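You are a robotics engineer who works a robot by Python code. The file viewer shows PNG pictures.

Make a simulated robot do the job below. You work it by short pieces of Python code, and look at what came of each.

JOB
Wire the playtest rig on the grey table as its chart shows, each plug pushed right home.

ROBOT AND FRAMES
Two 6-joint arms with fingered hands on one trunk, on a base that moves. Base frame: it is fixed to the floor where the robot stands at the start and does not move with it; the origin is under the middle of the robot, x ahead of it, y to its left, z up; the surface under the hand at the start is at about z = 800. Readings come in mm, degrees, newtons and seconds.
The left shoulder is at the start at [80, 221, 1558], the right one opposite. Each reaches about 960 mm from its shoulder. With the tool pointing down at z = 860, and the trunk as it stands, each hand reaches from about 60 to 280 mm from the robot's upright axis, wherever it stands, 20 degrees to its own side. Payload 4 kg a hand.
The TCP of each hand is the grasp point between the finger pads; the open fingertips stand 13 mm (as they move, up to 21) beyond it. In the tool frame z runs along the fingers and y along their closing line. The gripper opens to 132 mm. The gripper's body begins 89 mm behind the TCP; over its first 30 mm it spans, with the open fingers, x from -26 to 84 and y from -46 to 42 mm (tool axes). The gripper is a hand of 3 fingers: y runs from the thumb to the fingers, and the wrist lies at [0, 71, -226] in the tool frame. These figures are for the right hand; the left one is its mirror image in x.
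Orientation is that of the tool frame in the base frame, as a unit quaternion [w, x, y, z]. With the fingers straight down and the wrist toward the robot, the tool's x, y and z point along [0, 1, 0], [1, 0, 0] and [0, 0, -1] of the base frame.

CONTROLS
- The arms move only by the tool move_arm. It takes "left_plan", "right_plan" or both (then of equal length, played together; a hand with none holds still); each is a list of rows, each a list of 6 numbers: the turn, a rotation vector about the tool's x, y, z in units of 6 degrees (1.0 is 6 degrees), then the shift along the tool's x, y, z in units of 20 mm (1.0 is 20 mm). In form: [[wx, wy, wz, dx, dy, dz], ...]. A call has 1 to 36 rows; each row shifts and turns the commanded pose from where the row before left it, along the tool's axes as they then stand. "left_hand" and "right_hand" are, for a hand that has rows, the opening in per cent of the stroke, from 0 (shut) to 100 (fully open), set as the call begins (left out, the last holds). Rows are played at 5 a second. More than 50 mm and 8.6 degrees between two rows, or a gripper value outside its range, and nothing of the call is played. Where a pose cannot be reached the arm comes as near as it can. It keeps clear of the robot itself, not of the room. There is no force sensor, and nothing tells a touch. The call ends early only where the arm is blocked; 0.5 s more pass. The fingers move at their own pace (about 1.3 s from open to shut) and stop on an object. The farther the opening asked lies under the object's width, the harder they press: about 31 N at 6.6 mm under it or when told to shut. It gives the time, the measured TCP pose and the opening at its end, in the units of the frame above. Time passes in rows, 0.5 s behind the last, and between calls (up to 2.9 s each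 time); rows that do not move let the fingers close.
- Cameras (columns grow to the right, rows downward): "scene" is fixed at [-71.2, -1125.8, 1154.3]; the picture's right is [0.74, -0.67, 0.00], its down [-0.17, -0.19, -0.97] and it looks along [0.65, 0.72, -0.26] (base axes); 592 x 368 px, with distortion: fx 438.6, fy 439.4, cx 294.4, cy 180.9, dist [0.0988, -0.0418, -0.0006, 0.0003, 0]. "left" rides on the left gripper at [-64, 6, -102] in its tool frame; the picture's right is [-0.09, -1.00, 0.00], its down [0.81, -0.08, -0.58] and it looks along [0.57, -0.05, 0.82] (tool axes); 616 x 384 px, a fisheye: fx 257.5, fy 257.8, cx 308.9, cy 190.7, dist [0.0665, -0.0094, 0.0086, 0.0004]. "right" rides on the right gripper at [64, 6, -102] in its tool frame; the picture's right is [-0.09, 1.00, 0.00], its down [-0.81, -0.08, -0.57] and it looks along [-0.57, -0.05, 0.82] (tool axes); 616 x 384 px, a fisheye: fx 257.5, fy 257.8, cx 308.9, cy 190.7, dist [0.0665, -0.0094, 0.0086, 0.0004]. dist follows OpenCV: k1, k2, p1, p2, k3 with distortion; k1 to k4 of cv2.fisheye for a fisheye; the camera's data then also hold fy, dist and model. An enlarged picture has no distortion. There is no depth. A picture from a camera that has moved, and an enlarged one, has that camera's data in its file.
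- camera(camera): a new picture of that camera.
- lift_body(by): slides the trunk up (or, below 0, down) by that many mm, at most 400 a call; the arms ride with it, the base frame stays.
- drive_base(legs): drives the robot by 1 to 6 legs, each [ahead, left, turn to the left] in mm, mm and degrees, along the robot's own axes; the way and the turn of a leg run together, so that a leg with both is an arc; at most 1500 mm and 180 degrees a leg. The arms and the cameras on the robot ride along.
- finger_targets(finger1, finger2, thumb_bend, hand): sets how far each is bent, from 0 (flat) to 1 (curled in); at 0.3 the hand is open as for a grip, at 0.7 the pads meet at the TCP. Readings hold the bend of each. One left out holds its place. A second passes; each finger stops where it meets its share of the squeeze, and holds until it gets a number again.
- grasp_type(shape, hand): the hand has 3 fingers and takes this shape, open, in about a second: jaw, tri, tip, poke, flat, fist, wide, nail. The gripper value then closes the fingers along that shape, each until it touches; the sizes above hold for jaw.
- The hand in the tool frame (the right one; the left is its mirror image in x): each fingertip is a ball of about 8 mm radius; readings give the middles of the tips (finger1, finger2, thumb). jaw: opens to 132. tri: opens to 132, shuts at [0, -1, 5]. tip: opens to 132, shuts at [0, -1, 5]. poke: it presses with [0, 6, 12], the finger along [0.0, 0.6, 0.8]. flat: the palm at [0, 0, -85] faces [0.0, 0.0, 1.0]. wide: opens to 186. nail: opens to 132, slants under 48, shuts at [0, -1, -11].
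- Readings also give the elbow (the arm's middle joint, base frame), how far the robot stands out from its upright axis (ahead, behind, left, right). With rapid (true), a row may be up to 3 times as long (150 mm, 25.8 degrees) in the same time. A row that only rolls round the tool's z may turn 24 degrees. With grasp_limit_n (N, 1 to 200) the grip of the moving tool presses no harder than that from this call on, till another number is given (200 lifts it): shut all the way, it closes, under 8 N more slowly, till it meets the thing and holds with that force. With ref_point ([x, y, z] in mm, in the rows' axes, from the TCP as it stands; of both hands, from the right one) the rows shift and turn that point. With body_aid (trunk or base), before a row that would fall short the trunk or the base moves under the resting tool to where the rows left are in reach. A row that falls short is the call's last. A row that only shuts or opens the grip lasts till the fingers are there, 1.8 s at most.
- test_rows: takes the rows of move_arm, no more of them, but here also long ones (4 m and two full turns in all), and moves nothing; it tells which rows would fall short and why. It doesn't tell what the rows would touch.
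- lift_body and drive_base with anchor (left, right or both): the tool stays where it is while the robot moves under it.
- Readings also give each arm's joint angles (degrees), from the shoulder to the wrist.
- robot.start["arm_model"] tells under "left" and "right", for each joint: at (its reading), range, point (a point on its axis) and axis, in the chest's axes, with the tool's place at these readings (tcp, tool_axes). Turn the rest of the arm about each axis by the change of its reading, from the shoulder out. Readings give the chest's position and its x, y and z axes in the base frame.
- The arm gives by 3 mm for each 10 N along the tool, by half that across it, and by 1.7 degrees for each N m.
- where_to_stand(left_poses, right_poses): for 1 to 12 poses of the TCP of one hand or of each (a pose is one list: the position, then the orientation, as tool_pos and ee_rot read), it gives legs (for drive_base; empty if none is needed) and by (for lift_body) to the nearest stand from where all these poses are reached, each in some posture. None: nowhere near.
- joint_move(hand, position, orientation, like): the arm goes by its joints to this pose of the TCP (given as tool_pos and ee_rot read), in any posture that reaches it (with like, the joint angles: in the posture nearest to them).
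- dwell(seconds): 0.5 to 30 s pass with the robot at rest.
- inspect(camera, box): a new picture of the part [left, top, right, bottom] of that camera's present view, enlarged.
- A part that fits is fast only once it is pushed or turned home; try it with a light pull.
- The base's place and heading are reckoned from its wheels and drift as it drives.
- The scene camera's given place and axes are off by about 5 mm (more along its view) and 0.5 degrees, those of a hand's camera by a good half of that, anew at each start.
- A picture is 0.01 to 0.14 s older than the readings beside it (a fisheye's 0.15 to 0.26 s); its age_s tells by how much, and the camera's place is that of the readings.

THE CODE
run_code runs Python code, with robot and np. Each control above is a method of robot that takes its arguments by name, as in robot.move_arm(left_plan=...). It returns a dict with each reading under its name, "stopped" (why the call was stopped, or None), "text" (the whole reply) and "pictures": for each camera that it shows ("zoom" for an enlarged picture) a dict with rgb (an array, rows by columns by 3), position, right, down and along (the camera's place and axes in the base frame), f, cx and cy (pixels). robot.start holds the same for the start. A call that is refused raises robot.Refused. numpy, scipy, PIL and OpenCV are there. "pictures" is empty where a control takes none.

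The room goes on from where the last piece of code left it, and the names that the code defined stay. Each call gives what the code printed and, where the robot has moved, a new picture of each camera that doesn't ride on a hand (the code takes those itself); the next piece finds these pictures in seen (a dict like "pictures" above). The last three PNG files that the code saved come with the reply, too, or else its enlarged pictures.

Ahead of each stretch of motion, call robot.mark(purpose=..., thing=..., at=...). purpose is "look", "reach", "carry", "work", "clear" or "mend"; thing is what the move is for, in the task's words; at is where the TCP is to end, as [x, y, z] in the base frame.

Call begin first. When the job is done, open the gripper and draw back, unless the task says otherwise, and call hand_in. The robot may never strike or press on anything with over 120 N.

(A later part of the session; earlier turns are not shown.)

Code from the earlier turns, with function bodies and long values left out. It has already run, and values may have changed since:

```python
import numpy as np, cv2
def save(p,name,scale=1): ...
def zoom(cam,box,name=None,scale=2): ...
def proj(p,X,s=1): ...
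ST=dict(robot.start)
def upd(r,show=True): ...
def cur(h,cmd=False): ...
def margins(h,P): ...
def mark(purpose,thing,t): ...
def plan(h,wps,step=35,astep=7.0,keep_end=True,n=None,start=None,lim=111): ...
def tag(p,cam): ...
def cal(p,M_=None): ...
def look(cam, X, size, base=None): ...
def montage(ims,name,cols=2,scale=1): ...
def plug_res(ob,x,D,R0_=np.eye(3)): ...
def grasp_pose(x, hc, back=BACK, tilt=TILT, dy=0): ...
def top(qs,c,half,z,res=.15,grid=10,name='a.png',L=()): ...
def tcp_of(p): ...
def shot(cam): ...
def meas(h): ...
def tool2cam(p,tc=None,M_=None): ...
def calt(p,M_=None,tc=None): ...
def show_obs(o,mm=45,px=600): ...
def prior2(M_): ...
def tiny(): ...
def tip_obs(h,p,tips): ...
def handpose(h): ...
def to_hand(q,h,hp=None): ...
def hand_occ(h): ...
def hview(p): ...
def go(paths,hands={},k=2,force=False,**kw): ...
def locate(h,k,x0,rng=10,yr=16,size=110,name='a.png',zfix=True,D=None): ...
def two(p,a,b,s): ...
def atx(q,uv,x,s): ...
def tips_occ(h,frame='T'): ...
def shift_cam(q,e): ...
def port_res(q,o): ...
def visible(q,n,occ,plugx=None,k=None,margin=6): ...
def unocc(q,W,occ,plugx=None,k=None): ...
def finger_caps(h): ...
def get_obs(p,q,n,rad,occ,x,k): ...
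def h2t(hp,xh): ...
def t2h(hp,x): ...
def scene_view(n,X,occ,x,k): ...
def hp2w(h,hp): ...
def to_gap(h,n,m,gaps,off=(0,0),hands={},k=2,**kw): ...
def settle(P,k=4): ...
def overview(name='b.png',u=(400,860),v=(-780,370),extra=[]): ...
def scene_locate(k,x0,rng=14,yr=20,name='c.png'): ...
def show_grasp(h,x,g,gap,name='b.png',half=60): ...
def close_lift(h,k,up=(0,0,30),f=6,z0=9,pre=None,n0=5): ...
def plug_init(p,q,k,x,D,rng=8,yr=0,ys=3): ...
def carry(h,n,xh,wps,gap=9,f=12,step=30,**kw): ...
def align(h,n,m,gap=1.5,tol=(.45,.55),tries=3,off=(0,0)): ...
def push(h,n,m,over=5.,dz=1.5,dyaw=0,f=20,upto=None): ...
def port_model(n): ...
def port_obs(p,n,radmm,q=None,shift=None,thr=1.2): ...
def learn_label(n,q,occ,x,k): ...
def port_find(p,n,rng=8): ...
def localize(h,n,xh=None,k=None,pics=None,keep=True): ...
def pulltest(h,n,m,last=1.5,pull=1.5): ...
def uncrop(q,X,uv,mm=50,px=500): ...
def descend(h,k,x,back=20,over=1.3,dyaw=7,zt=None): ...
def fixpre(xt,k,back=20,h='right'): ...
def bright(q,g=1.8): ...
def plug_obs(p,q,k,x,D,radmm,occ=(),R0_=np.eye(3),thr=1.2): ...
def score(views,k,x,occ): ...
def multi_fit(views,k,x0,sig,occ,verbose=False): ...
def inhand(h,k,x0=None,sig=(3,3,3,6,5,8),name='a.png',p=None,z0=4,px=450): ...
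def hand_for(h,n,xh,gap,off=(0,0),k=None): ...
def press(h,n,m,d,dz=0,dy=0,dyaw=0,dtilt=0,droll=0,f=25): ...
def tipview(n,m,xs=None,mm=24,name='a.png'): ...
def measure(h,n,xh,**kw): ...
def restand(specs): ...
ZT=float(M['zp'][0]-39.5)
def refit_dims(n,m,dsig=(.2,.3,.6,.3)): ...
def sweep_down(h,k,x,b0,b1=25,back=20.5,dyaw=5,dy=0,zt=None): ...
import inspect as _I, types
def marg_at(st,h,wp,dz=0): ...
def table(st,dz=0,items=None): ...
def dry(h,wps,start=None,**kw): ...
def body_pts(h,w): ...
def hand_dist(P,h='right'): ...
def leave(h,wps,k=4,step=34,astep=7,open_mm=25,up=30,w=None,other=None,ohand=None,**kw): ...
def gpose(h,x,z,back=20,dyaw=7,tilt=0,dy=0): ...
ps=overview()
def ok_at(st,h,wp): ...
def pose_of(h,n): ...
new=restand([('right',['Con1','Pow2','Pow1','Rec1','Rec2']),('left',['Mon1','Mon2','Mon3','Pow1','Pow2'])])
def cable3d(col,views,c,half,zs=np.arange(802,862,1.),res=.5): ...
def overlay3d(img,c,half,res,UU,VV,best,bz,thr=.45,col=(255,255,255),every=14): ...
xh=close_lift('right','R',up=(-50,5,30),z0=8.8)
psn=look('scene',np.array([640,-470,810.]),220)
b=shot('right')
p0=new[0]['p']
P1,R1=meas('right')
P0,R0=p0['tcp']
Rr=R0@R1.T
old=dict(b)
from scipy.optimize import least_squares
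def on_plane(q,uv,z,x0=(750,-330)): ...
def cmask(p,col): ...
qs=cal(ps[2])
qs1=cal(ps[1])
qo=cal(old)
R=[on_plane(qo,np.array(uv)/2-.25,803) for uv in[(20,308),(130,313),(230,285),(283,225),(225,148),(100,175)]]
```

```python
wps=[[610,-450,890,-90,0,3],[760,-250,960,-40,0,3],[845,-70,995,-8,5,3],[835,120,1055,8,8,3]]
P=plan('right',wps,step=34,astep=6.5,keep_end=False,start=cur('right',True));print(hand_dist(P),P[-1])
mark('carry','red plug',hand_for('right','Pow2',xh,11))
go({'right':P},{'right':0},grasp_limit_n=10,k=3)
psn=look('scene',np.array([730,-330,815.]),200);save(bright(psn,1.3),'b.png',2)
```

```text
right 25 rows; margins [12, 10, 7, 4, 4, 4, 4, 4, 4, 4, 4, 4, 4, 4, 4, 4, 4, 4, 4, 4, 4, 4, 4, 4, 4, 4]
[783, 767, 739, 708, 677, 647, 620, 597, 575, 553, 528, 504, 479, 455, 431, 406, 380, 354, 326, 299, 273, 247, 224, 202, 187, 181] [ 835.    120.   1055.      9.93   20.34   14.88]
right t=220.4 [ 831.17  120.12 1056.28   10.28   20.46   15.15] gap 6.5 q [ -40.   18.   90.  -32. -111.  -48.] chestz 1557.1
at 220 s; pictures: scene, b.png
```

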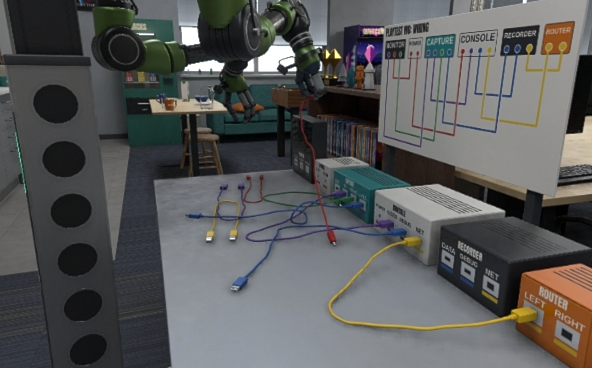

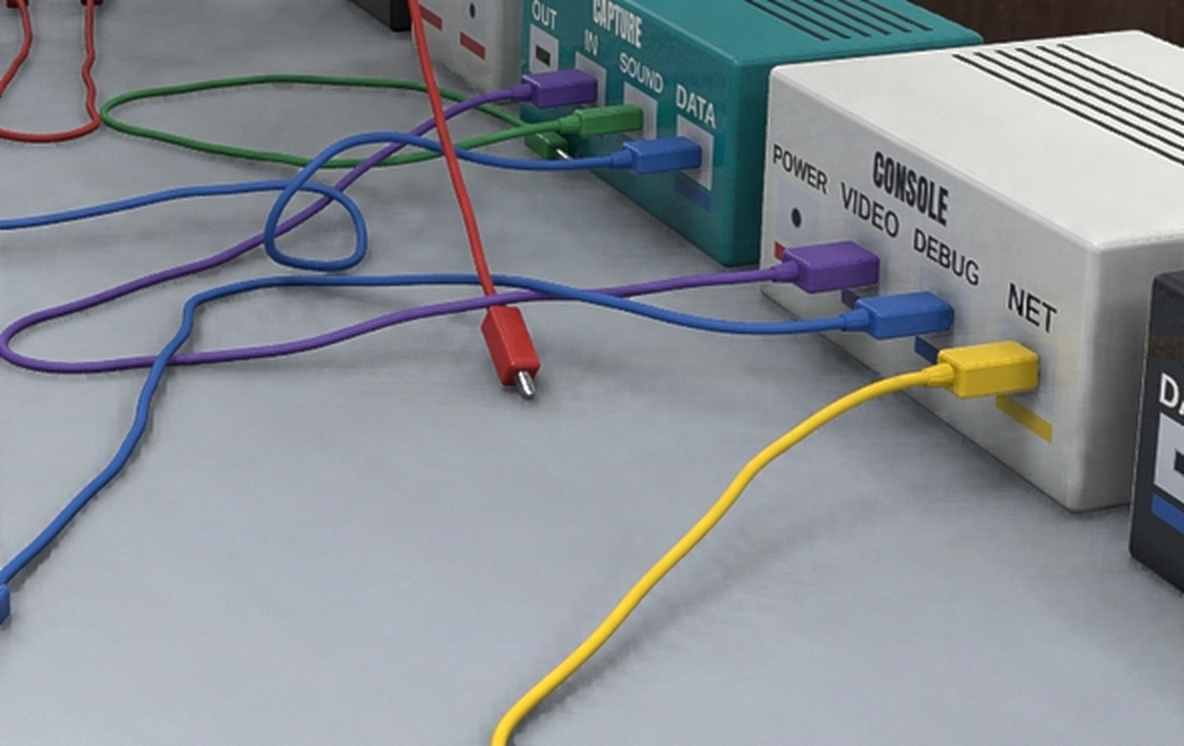

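```python
c0=cur('right',True)
P=plan('right',[c0+[-12,25,95,0,0,0]],step=22,astep=6.5,keep_end=False,start=c0);print(hand_dist(P),P[-1])
go({'right':P},k=3)
psn=look('scene',np.array([730,-300,815.]),200);save(bright(psn,1.3),'b.png',2)
```

```text
right 6 rows; margins [4, 4, 4, 4, 4, 4, 4]
[182, 186, 186, 178, 171, 167, 166] [ 823.    145.   1150.     14.28   32.69   25.95]
right t=222.3 [ 822.52  145.5  1151.75   14.28   32.87   26.18] gap 7.1 q [ -42.   15.  107.  -32. -111.  -44.] chestz 1557.1
at 222 s; pictures: scene, b.png
```

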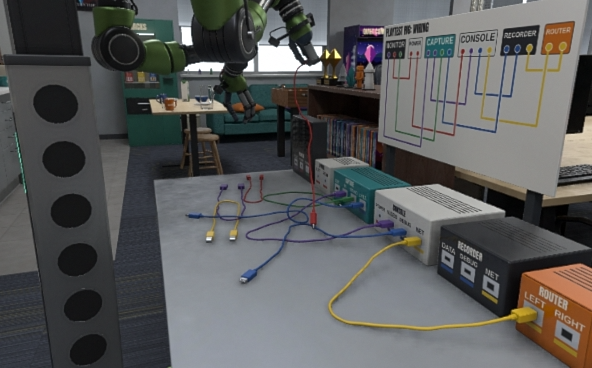

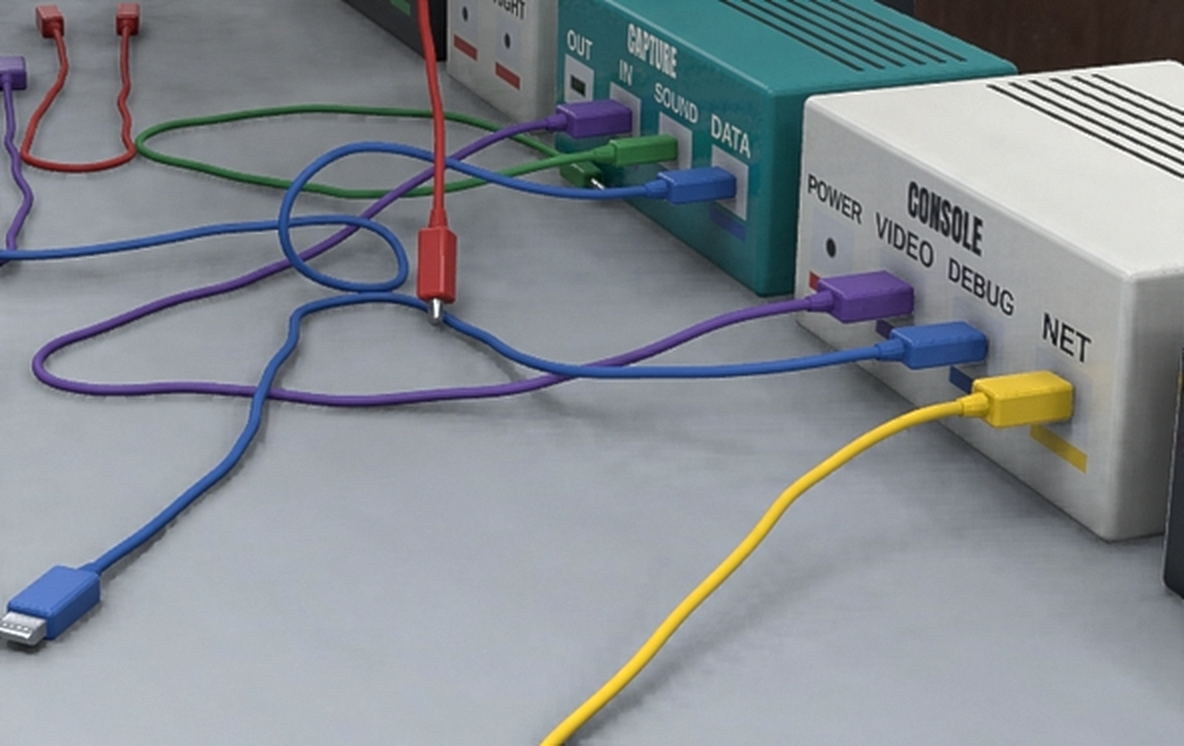

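```python
save(shot('right'),'a.png',1.6)
q=cal(psn)
for uv in[(437,322),(437,303),(437,228)]: print([np.round(on_plane(q,np.array(uv)/2-.25,z,(720,-250))) for z in(803,815,830,845)])
ps2=overview()
```

```text
[array([ 707., -205.]), array([ 696., -234.]), array([ 682., -270.]), array([ 668., -307.])]
[array([ 714., -186.]), array([ 703., -216.]), array([ 689., -253.]), array([ 674., -290.])]
[array([ 745., -105.]), array([ 733., -137.]), array([ 717., -178.]), array([ 702., -218.])]
at 222 s; pictures: a.png, b.png
```

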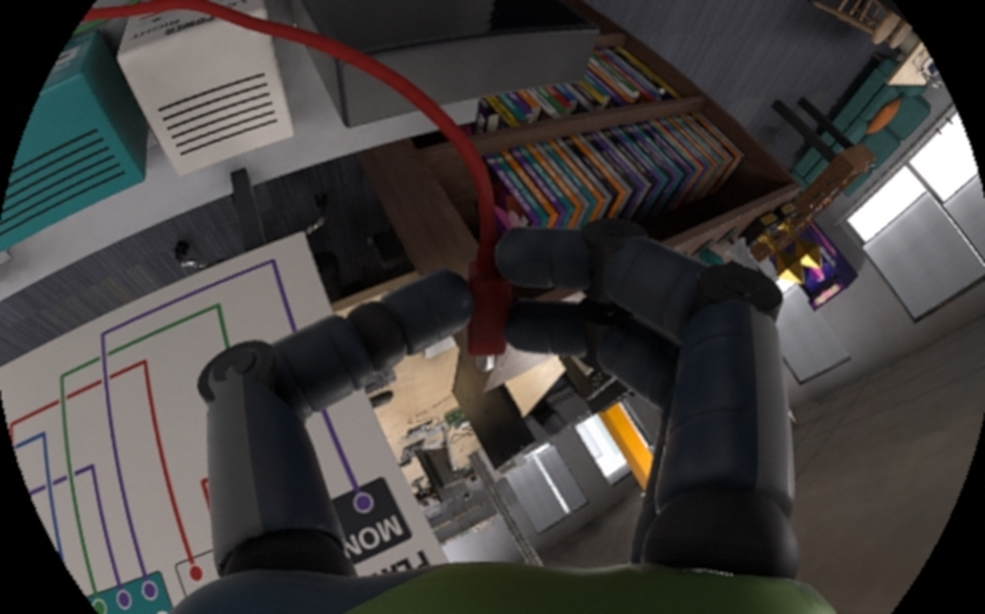

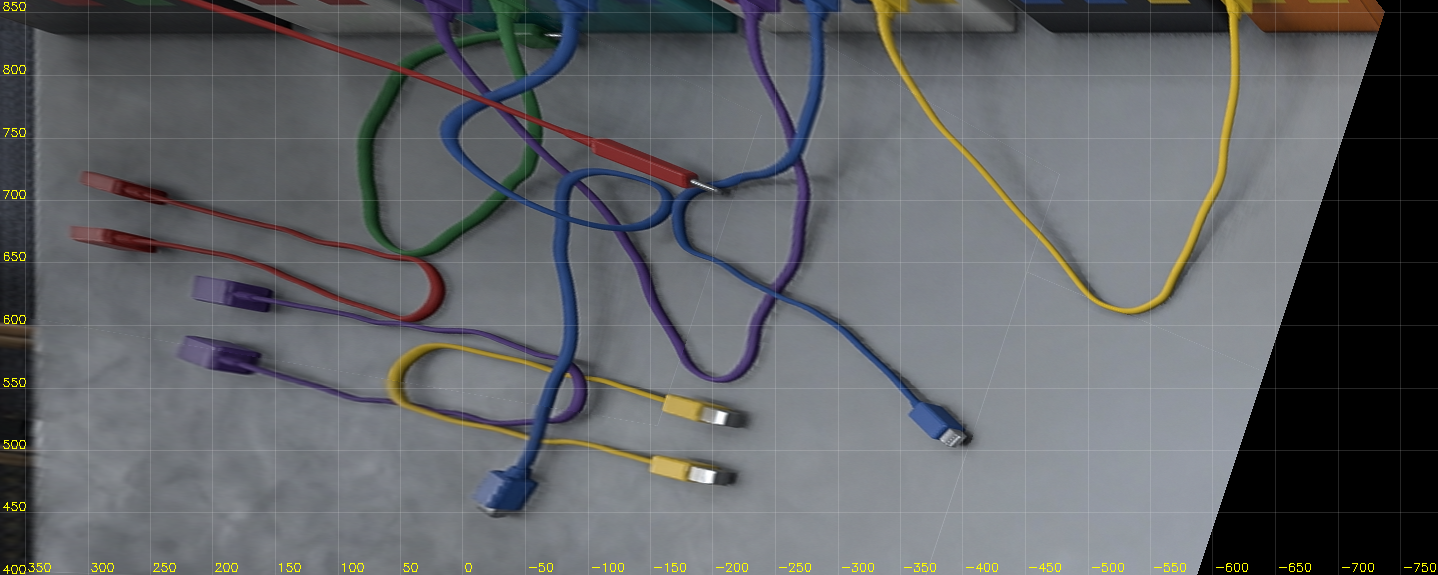

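```python
p=tag(zoom('scene',[285,200,355,250]),'scene');save(bright(p,1.3),'a.png',2)
p=tag(zoom('scene',[250,50,380,240]),'scene');save(bright(p,1.4),'b.png',2.5)
```

```text
at 222 s; pictures: a.png, b.png
```

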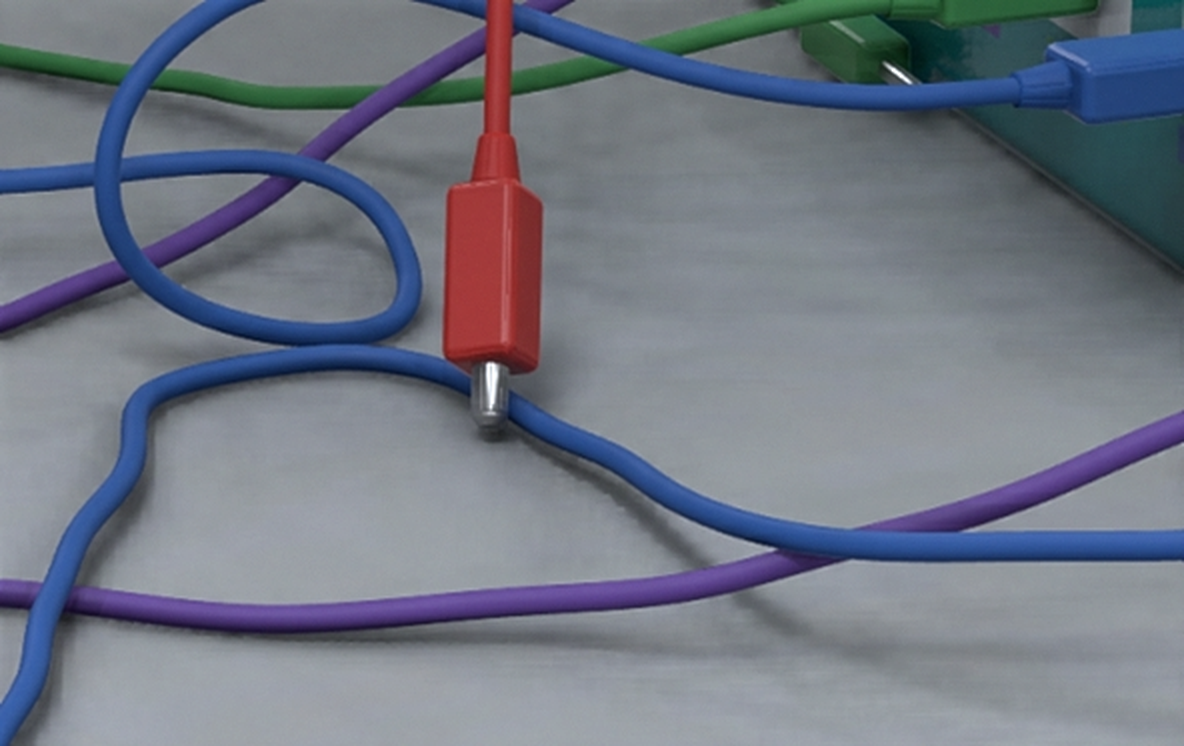

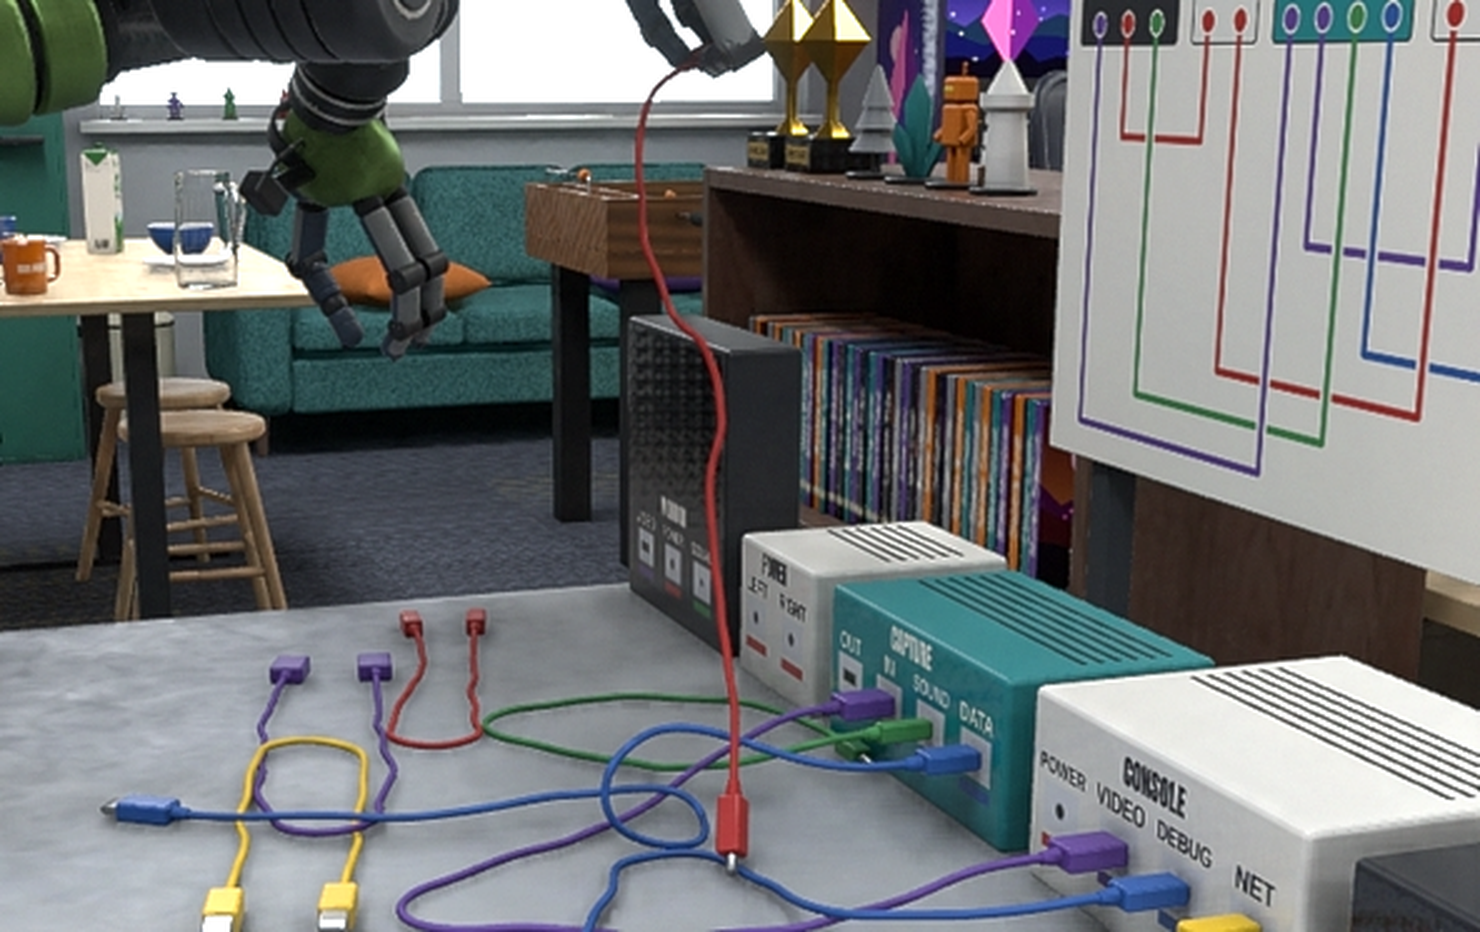

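```python
c0=cur('right',True)
P=plan('right',[[822,165,1270,15,45,33],[812,235,1375,18,55,38]],step=24,astep=5,keep_end=False,start=c0);print(hand_dist(P),P[-1])
mark('carry','red plug',P[-1])
go({'right':P},k=5)
p=tag(zoom('scene',[220,10,380,240]),'scene');save(bright(p,1.4),'b.png',2.5)
```

```text
right 12 rows; margins [4, 4, 4, 4, 4, 4, 4, 4, 4, 4, 4, 4, 4]
[165, 165, 164, 163, 163, 163, 165, 167, 168, 171, 175, 180, 183] [ 812.    235.   1375.     23.17   62.85   44.11]
right t=225.8 [ 808.49  235.82 1375.39   23.49   63.03   44.  ] gap 7.4 q [ -54.   28.  116.  -43. -111.  -29.] chestz 1558.6
at 226 s; pictures: scene, b.png
```

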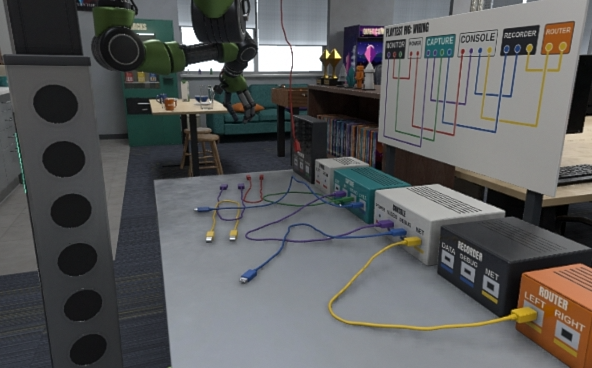

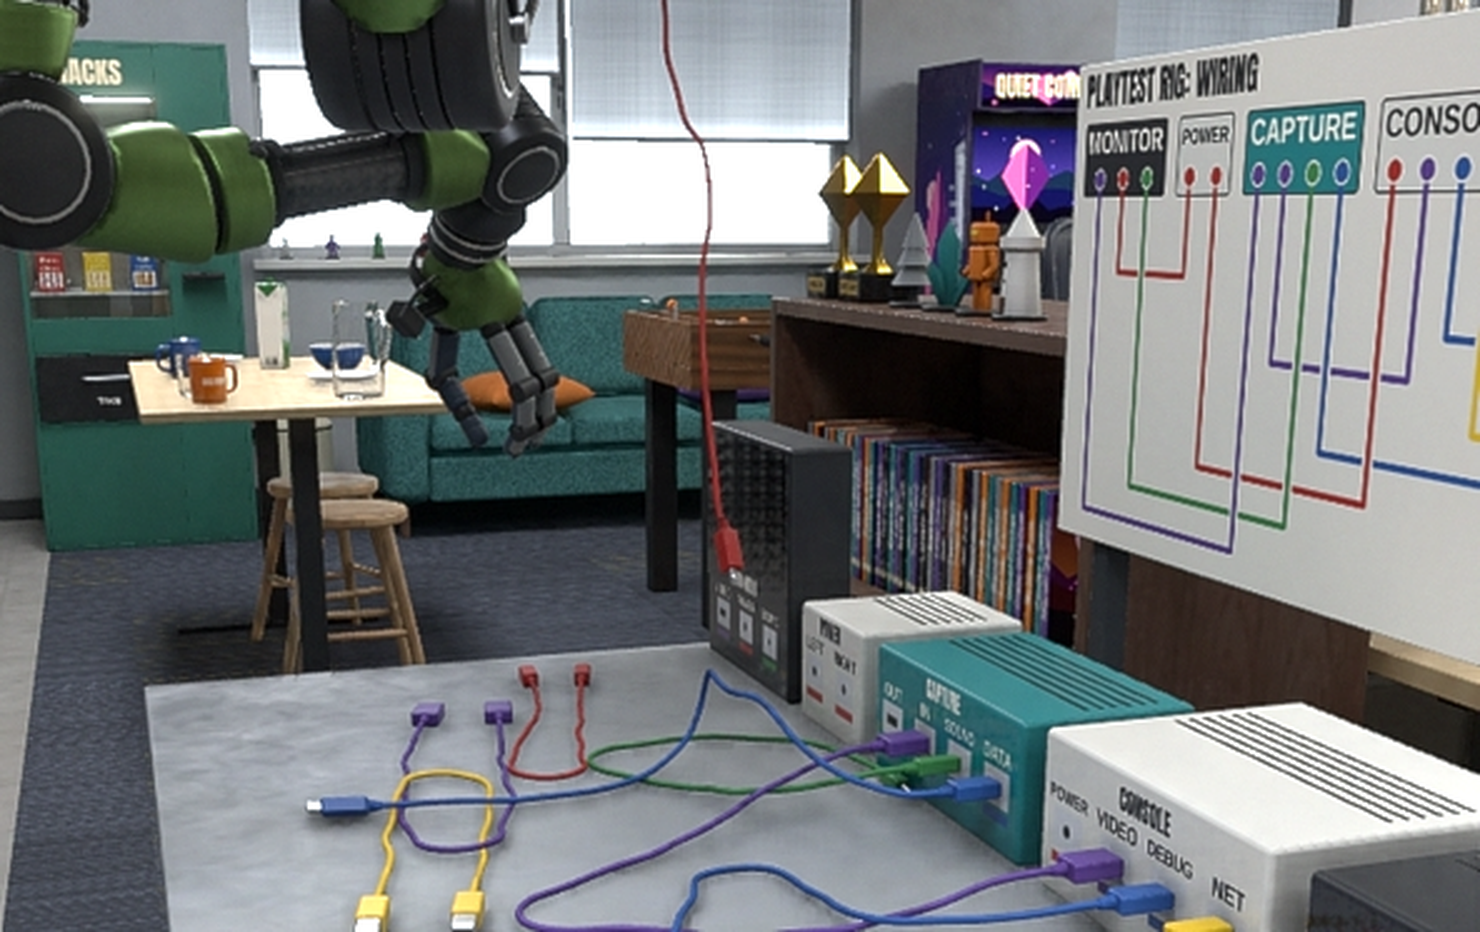

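```python
upd(robot.dwell(seconds=.5))
p=tag(zoom('scene',[180,130,400,266]),'scene');save(bright(p,1.4),'a.png',2.2)
save(shot('left'),'c.png',1.6);ps2=overview()
```

```text
at 231 s; pictures: scene, a.png, c.png, b.png
```

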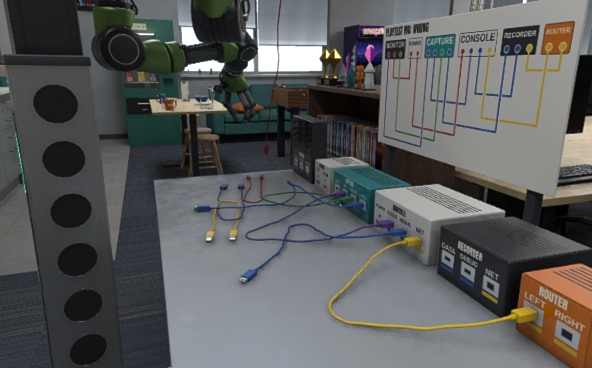

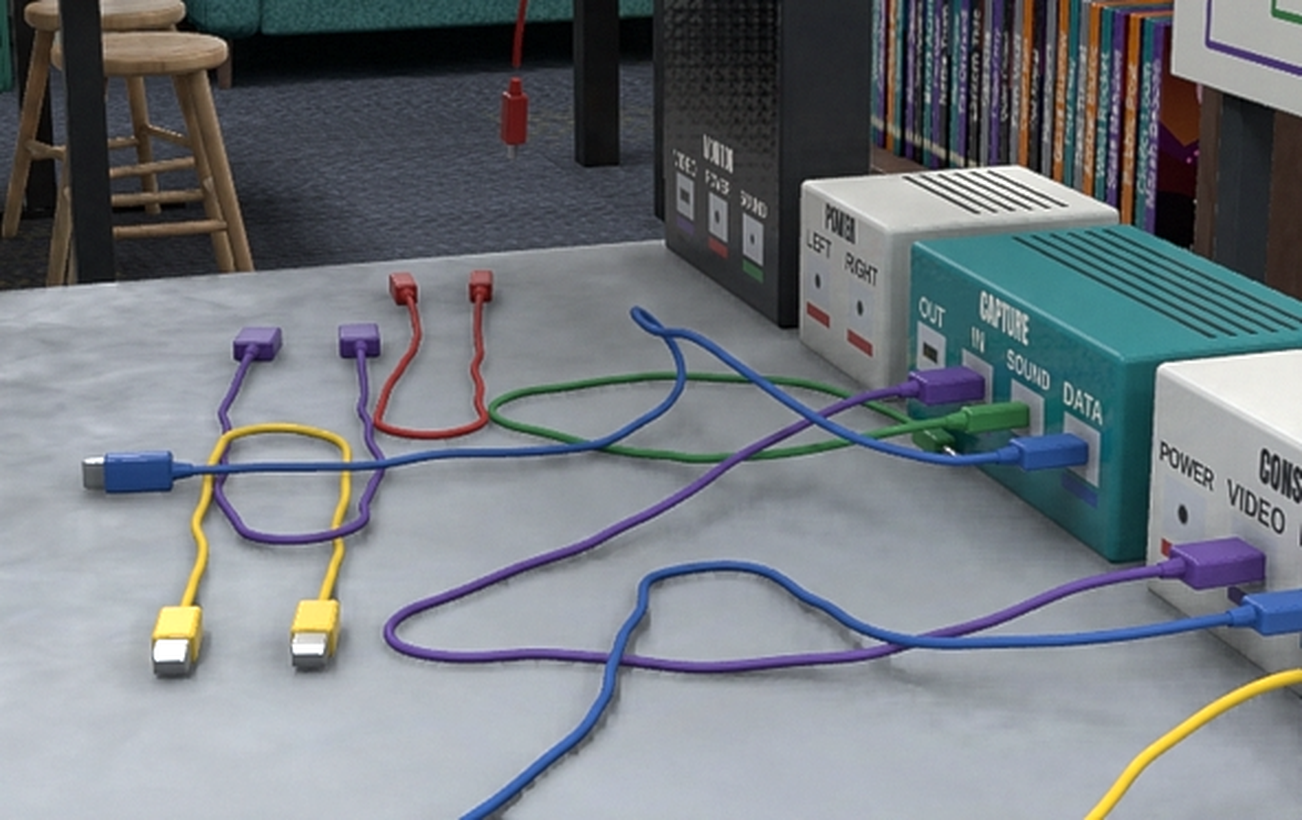

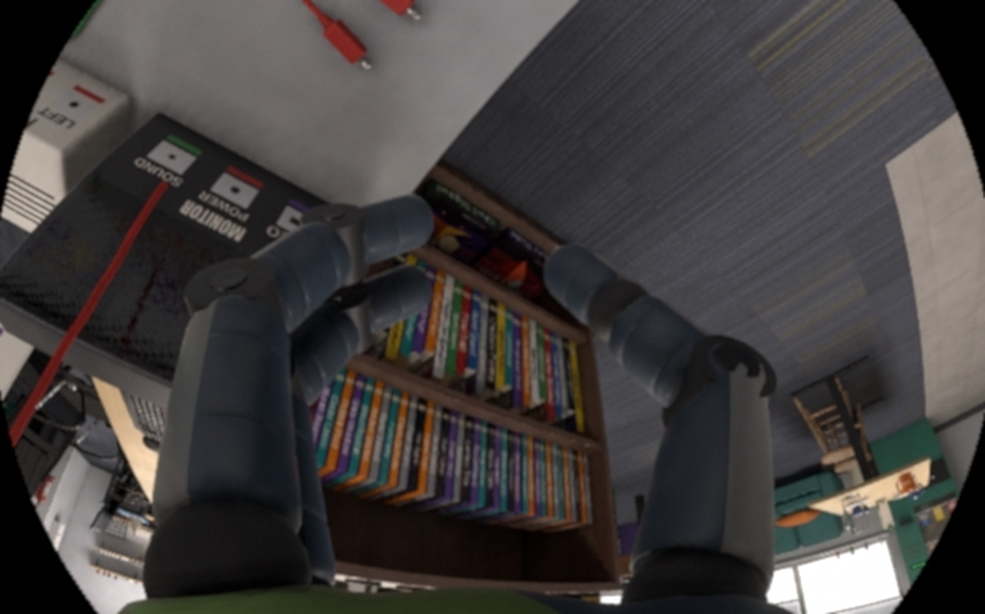

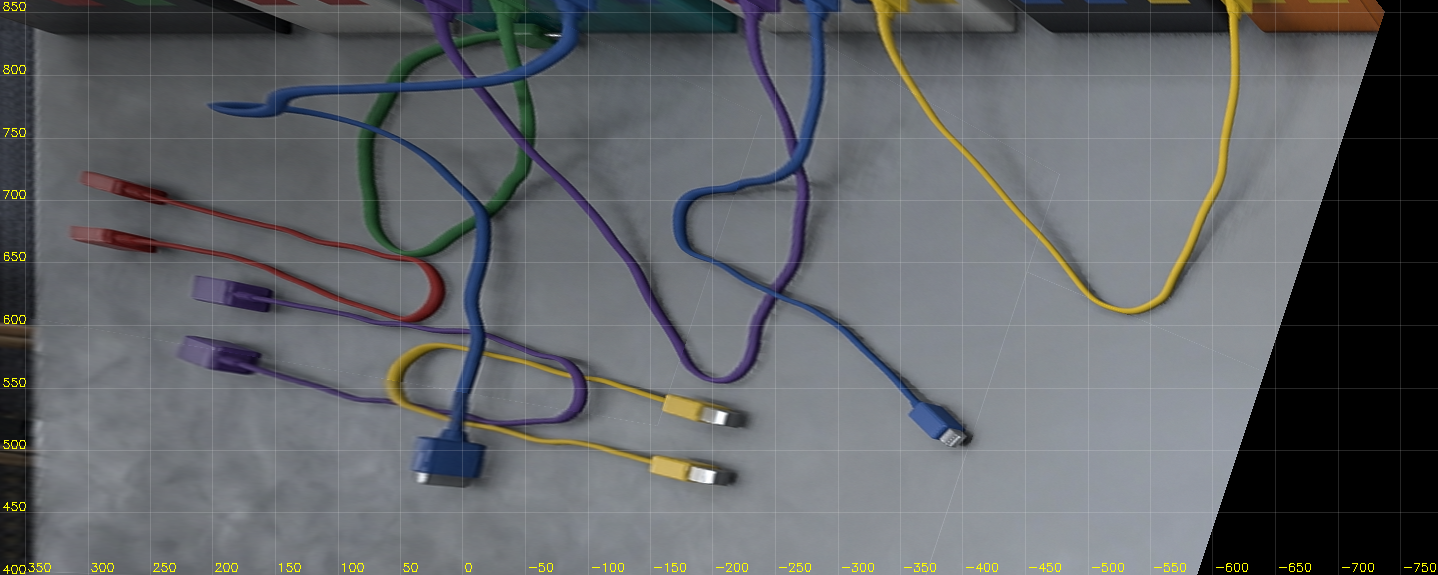

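```python
def red_tip():
    a=tag(zoom('scene',[235,110,325,166]),'scene');mk=cmask(a,'R');n,lab,st,ce=cv2.connectedComponentsWithStats(mk.astype(np.uint8))
    i=1+np.argmax(st[1:,4]);ys,xs=np.nonzero(lab==i);j=ys>ys.max()-6;return a,np.array([xs[j].mean(),ys.max()])
out=[]
for i in range(3):
    a,uv=red_tip();out.append(a['rgb']);print(ST['time_s'],uv,[np.round(least_squares(lambda w:proj(cal(a),np.array([w[0],v,w[1]]))[0]-uv,[750,900]).x) for v in (150,200,250)])
    if i<2: upd(robot.dwell(seconds=.5))
montage([np.ascontiguousarray(o) for o in out],'a.png',2)
p=look('scene',np.array([495,0,806.]),60);save(bright(p,1.4),'b.png',2);save(shot('left'),'c.png',1.6)
```

```text
229.3 [230.65 246.  ] [array([707., 922.]), array([721., 912.]), array([734., 902.])]
234.3 [245.7 221. ] [array([714., 932.]), array([728., 923.]), array([742., 914.])]
234.9 [413.5 329. ] [array([792., 879.]), array([809., 867.]), array([826., 856.])]
at 236 s; pictures: scene, a.png, b.png, c.png
```

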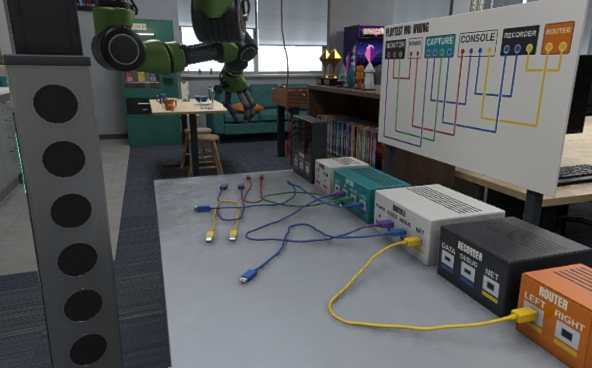

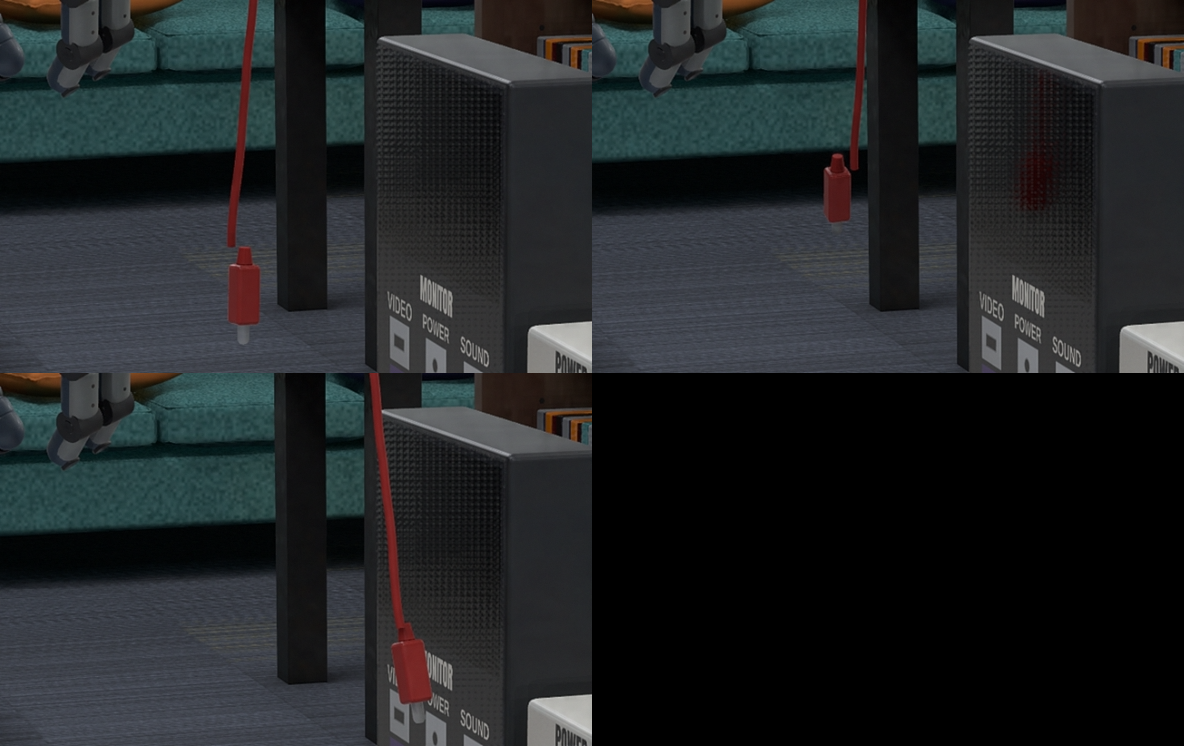

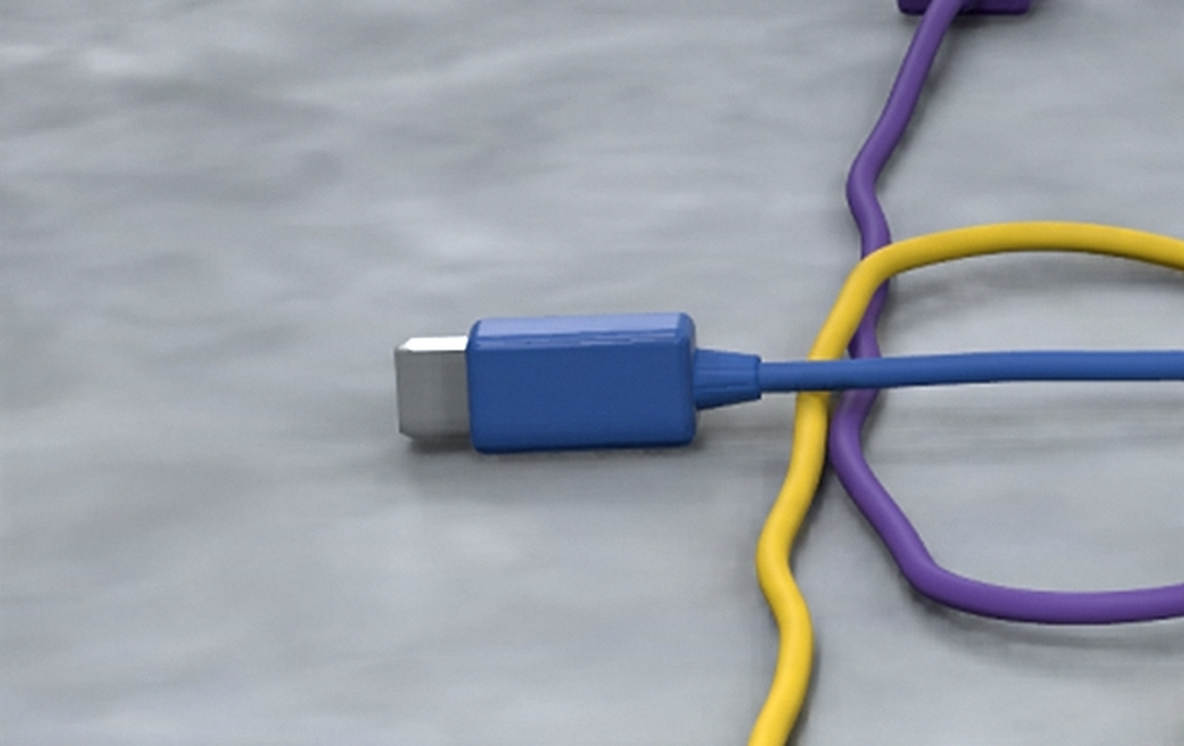

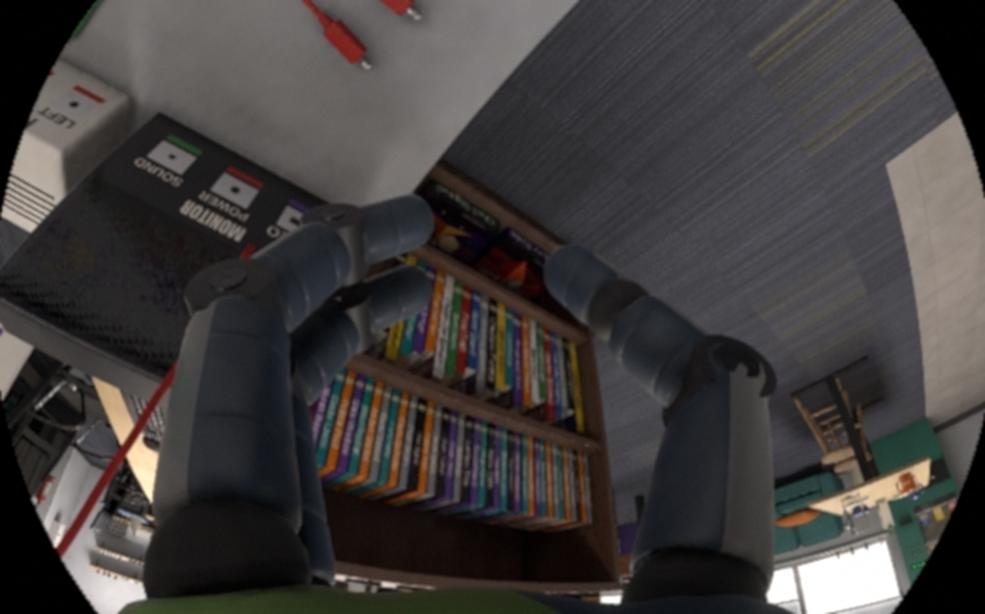

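```python
def red_plug():
    a=tag(zoom('scene',[235,115,325,171]),'scene');mk=cmask(a,'R').astype(np.uint8);mk=cv2.morphologyEx(mk,cv2.MORPH_OPEN,np.ones((15,15),np.uint8))
    n,lab,st,ce=cv2.connectedComponentsWithStats(mk)
    if n<2: return a,None,0
    i=1+np.argmax(st[1:,4]);return a,ce[i],st[i,3]
upd(robot.dwell(seconds=8))
for i in range(6):
    a,uv,hh=red_plug()
    if uv is not None: print(ST['time_s'],np.round(uv),hh,[np.round(least_squares(lambda w:proj(cal(a),np.array([w[0],v,w[1]]))[0]-uv,[750,900]).x) for v in (150,200,250)])
    if i<5: upd(robot.dwell(seconds=.5))
P_,Hm=handpose('right');print(P_+Hm@[-25,0,9],Hm[:,0]);save(a,'a.png')
```

```text
247.1 [274. 262.] 58 [array([727., 899.]), array([741., 888.]), array([756., 878.])]
247.7 [242. 203.] 54 [array([712., 926.]), array([726., 917.]), array([740., 907.])]
248.2 [373. 255.] 58 [array([773., 899.]), array([789., 888.]), array([806., 878.])]
248.8 [258. 257.] 59 [array([720., 901.]), array([734., 891.]), array([748., 880.])]
249.4 [257. 207.] 53 [array([719., 924.]), array([734., 914.]), array([748., 905.])]
250.0 [370. 255.] 59 [array([771., 899.]), array([788., 889.]), array([804., 878.])]
[ 785.74  239.6  1362.19] [ 0.66 -0.39  0.64]
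at 250 s; pictures: scene, a.png
```

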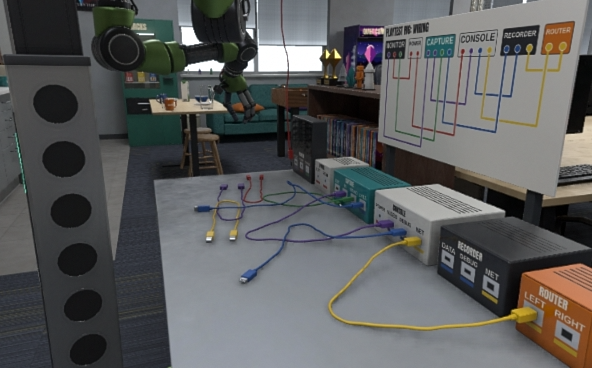

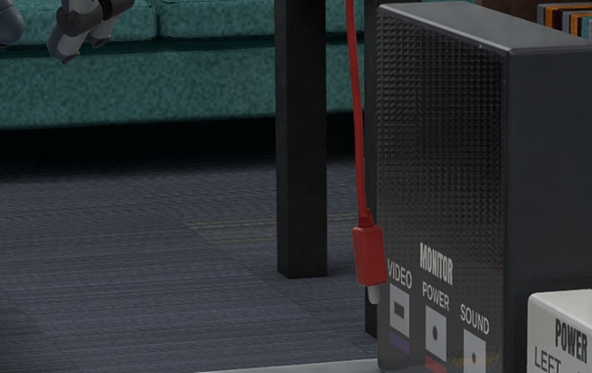

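```python
c0=cur('right',True);a=c0+[-8,-55,-42,0,0,0];b=a+[0,-6,-36,0,0,0]
P=np.vstack([np.linspace(c0,a,10),np.linspace(a,b,13)[1:]]);print([round(x[1]) for x in margins('right',P)],hand_dist(P))
mark('carry','red plug',b);go({'right':P},k=3)
p=tag(zoom('scene',[225,130,335,198]),'scene');save(bright(p,1.4),'a.png',2);save(shot('left'),'c.png',1.6)
```

```text
[4, 4, 4, 5, 5, 5, 5, 6, 6, 6, 7, 7, 7, 8, 8, 9, 9, 9, 10, 10, 10, 11] [183, 180, 178, 176, 175, 174, 173, 172, 172, 172, 170, 168, 167, 165, 163, 161, 160, 158, 157, 155, 154, 152]
right t=258.0 [ 802.91  175.04 1299.8    23.32   62.98   44.05] gap 7.4 q [ -51.   13.  123.  -40. -104.  -26.] chestz 1558.6
at 259 s; pictures: scene, a.png, c.png
```

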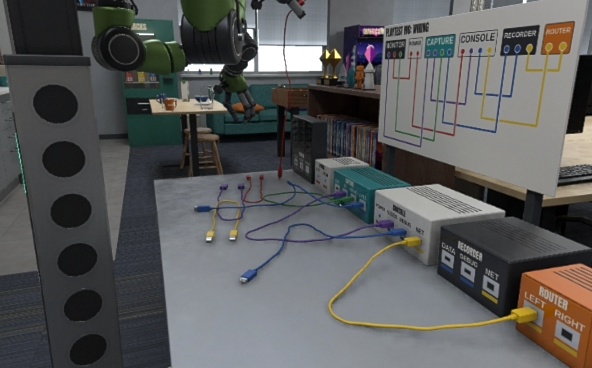

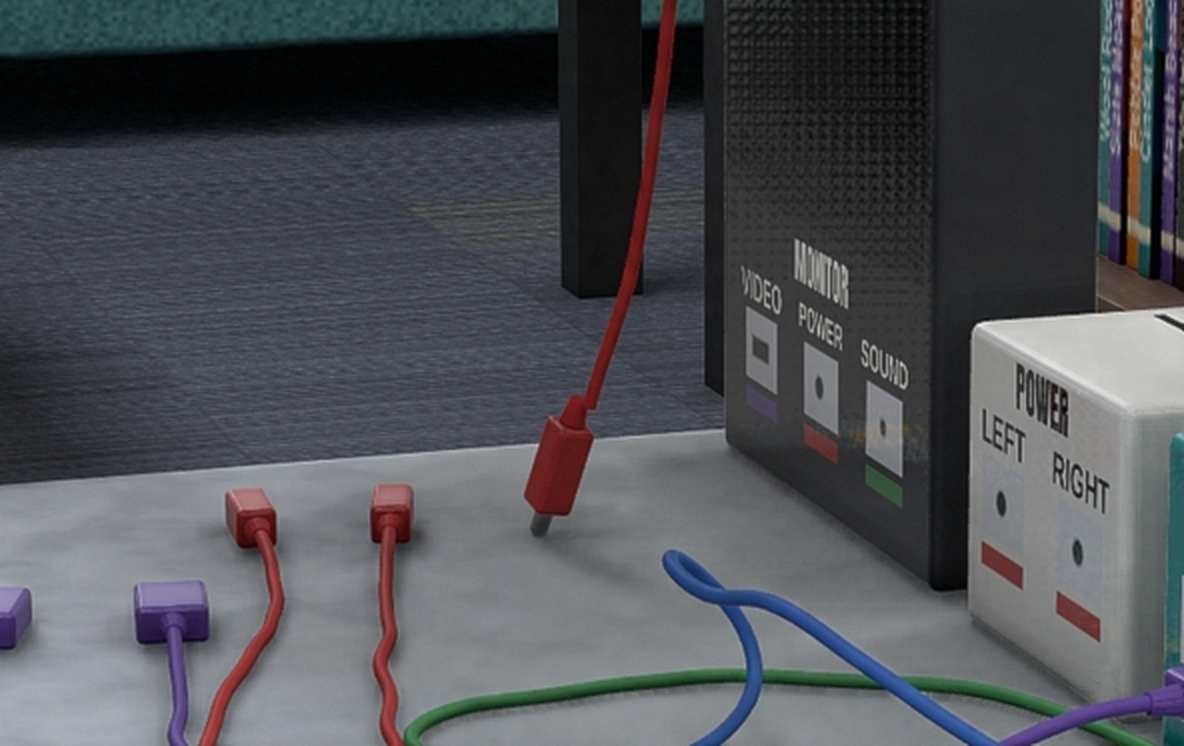

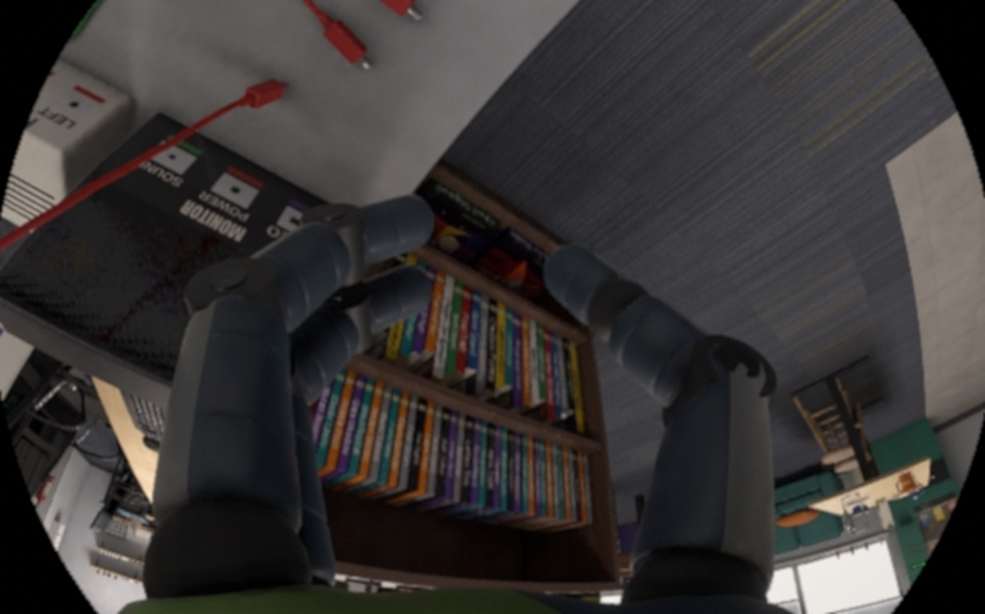

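```python
print(on_plane(cal(p),np.array([538,535])/2,801,(750,200)))
ANG=np.array([-1.,0,0])
wps=[[795,50,1255,18,52,34],[790,-105,1140,12,36,22],[775,-220,995,7,18,10],[764,-264,900,5,6,5]]
m=carry('right','Con1',xh,wps,gap=11,f=10,k=4)
p=tag(zoom('scene',[200,150,380,262]),'scene');save(bright(p,1.4),'b.png',2)
```

```text
[746.22 238.91]
right 26 rows; margins [11, 10, 8, 7, 6, 5, 5, 6, 7, 7, 7, 8, 9, 11, 13, 16, 19, 22, 23, 25, 26, 27, 28, 29, 31, 32, 32]
right t=265.2 [ 794.68 -270.49  830.71    4.53   -0.66    4.46] gap 6.9 q [  4.  -4.  80. -36. -82. -78.] chestz 1557.1
[27, 25, 25, 17, 17, 15, 13] [20.33 -3.35  9.32 -9.26  2.77 -5.  ]
loc [-0.75  0.87 -0.3   0.03  0.24  0.13] sd [0.04 0.02 0.07] [('Con1', 50, 0.23), ('Con2', 26, 0.21), ('Cap2', 9, 0.24), ('Cap3', 25, 0.15), ('Con1', 31, 0.26), ('Con2', 39, 0.42), ('Con3', 12, 0.17), ('Con4', 20, 0.37)]
label points 50
R x [ 814.98 -271.99  838.7    -4.7     0.37   -0.73] sd [0.1  0.02 0.16 0.09 0.39 0.26]  [] [] [(30, 0.18), (16, 0.15)]
tip-port (hand cam only) [-9.31 -2.2  -0.71] [-4.79  1.52 -0.58]  both [-9.   -2.18 -1.37] [-4.7   0.37 -0.73] FRONT GAP 18.96
in hand [20.68 -3.39  8.88 -9.29  1.99 -5.03] gap 6.9 hand [ 4.64 -0.9   4.5 ]
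at 265 s; pictures: scene, a.png, b.png
```

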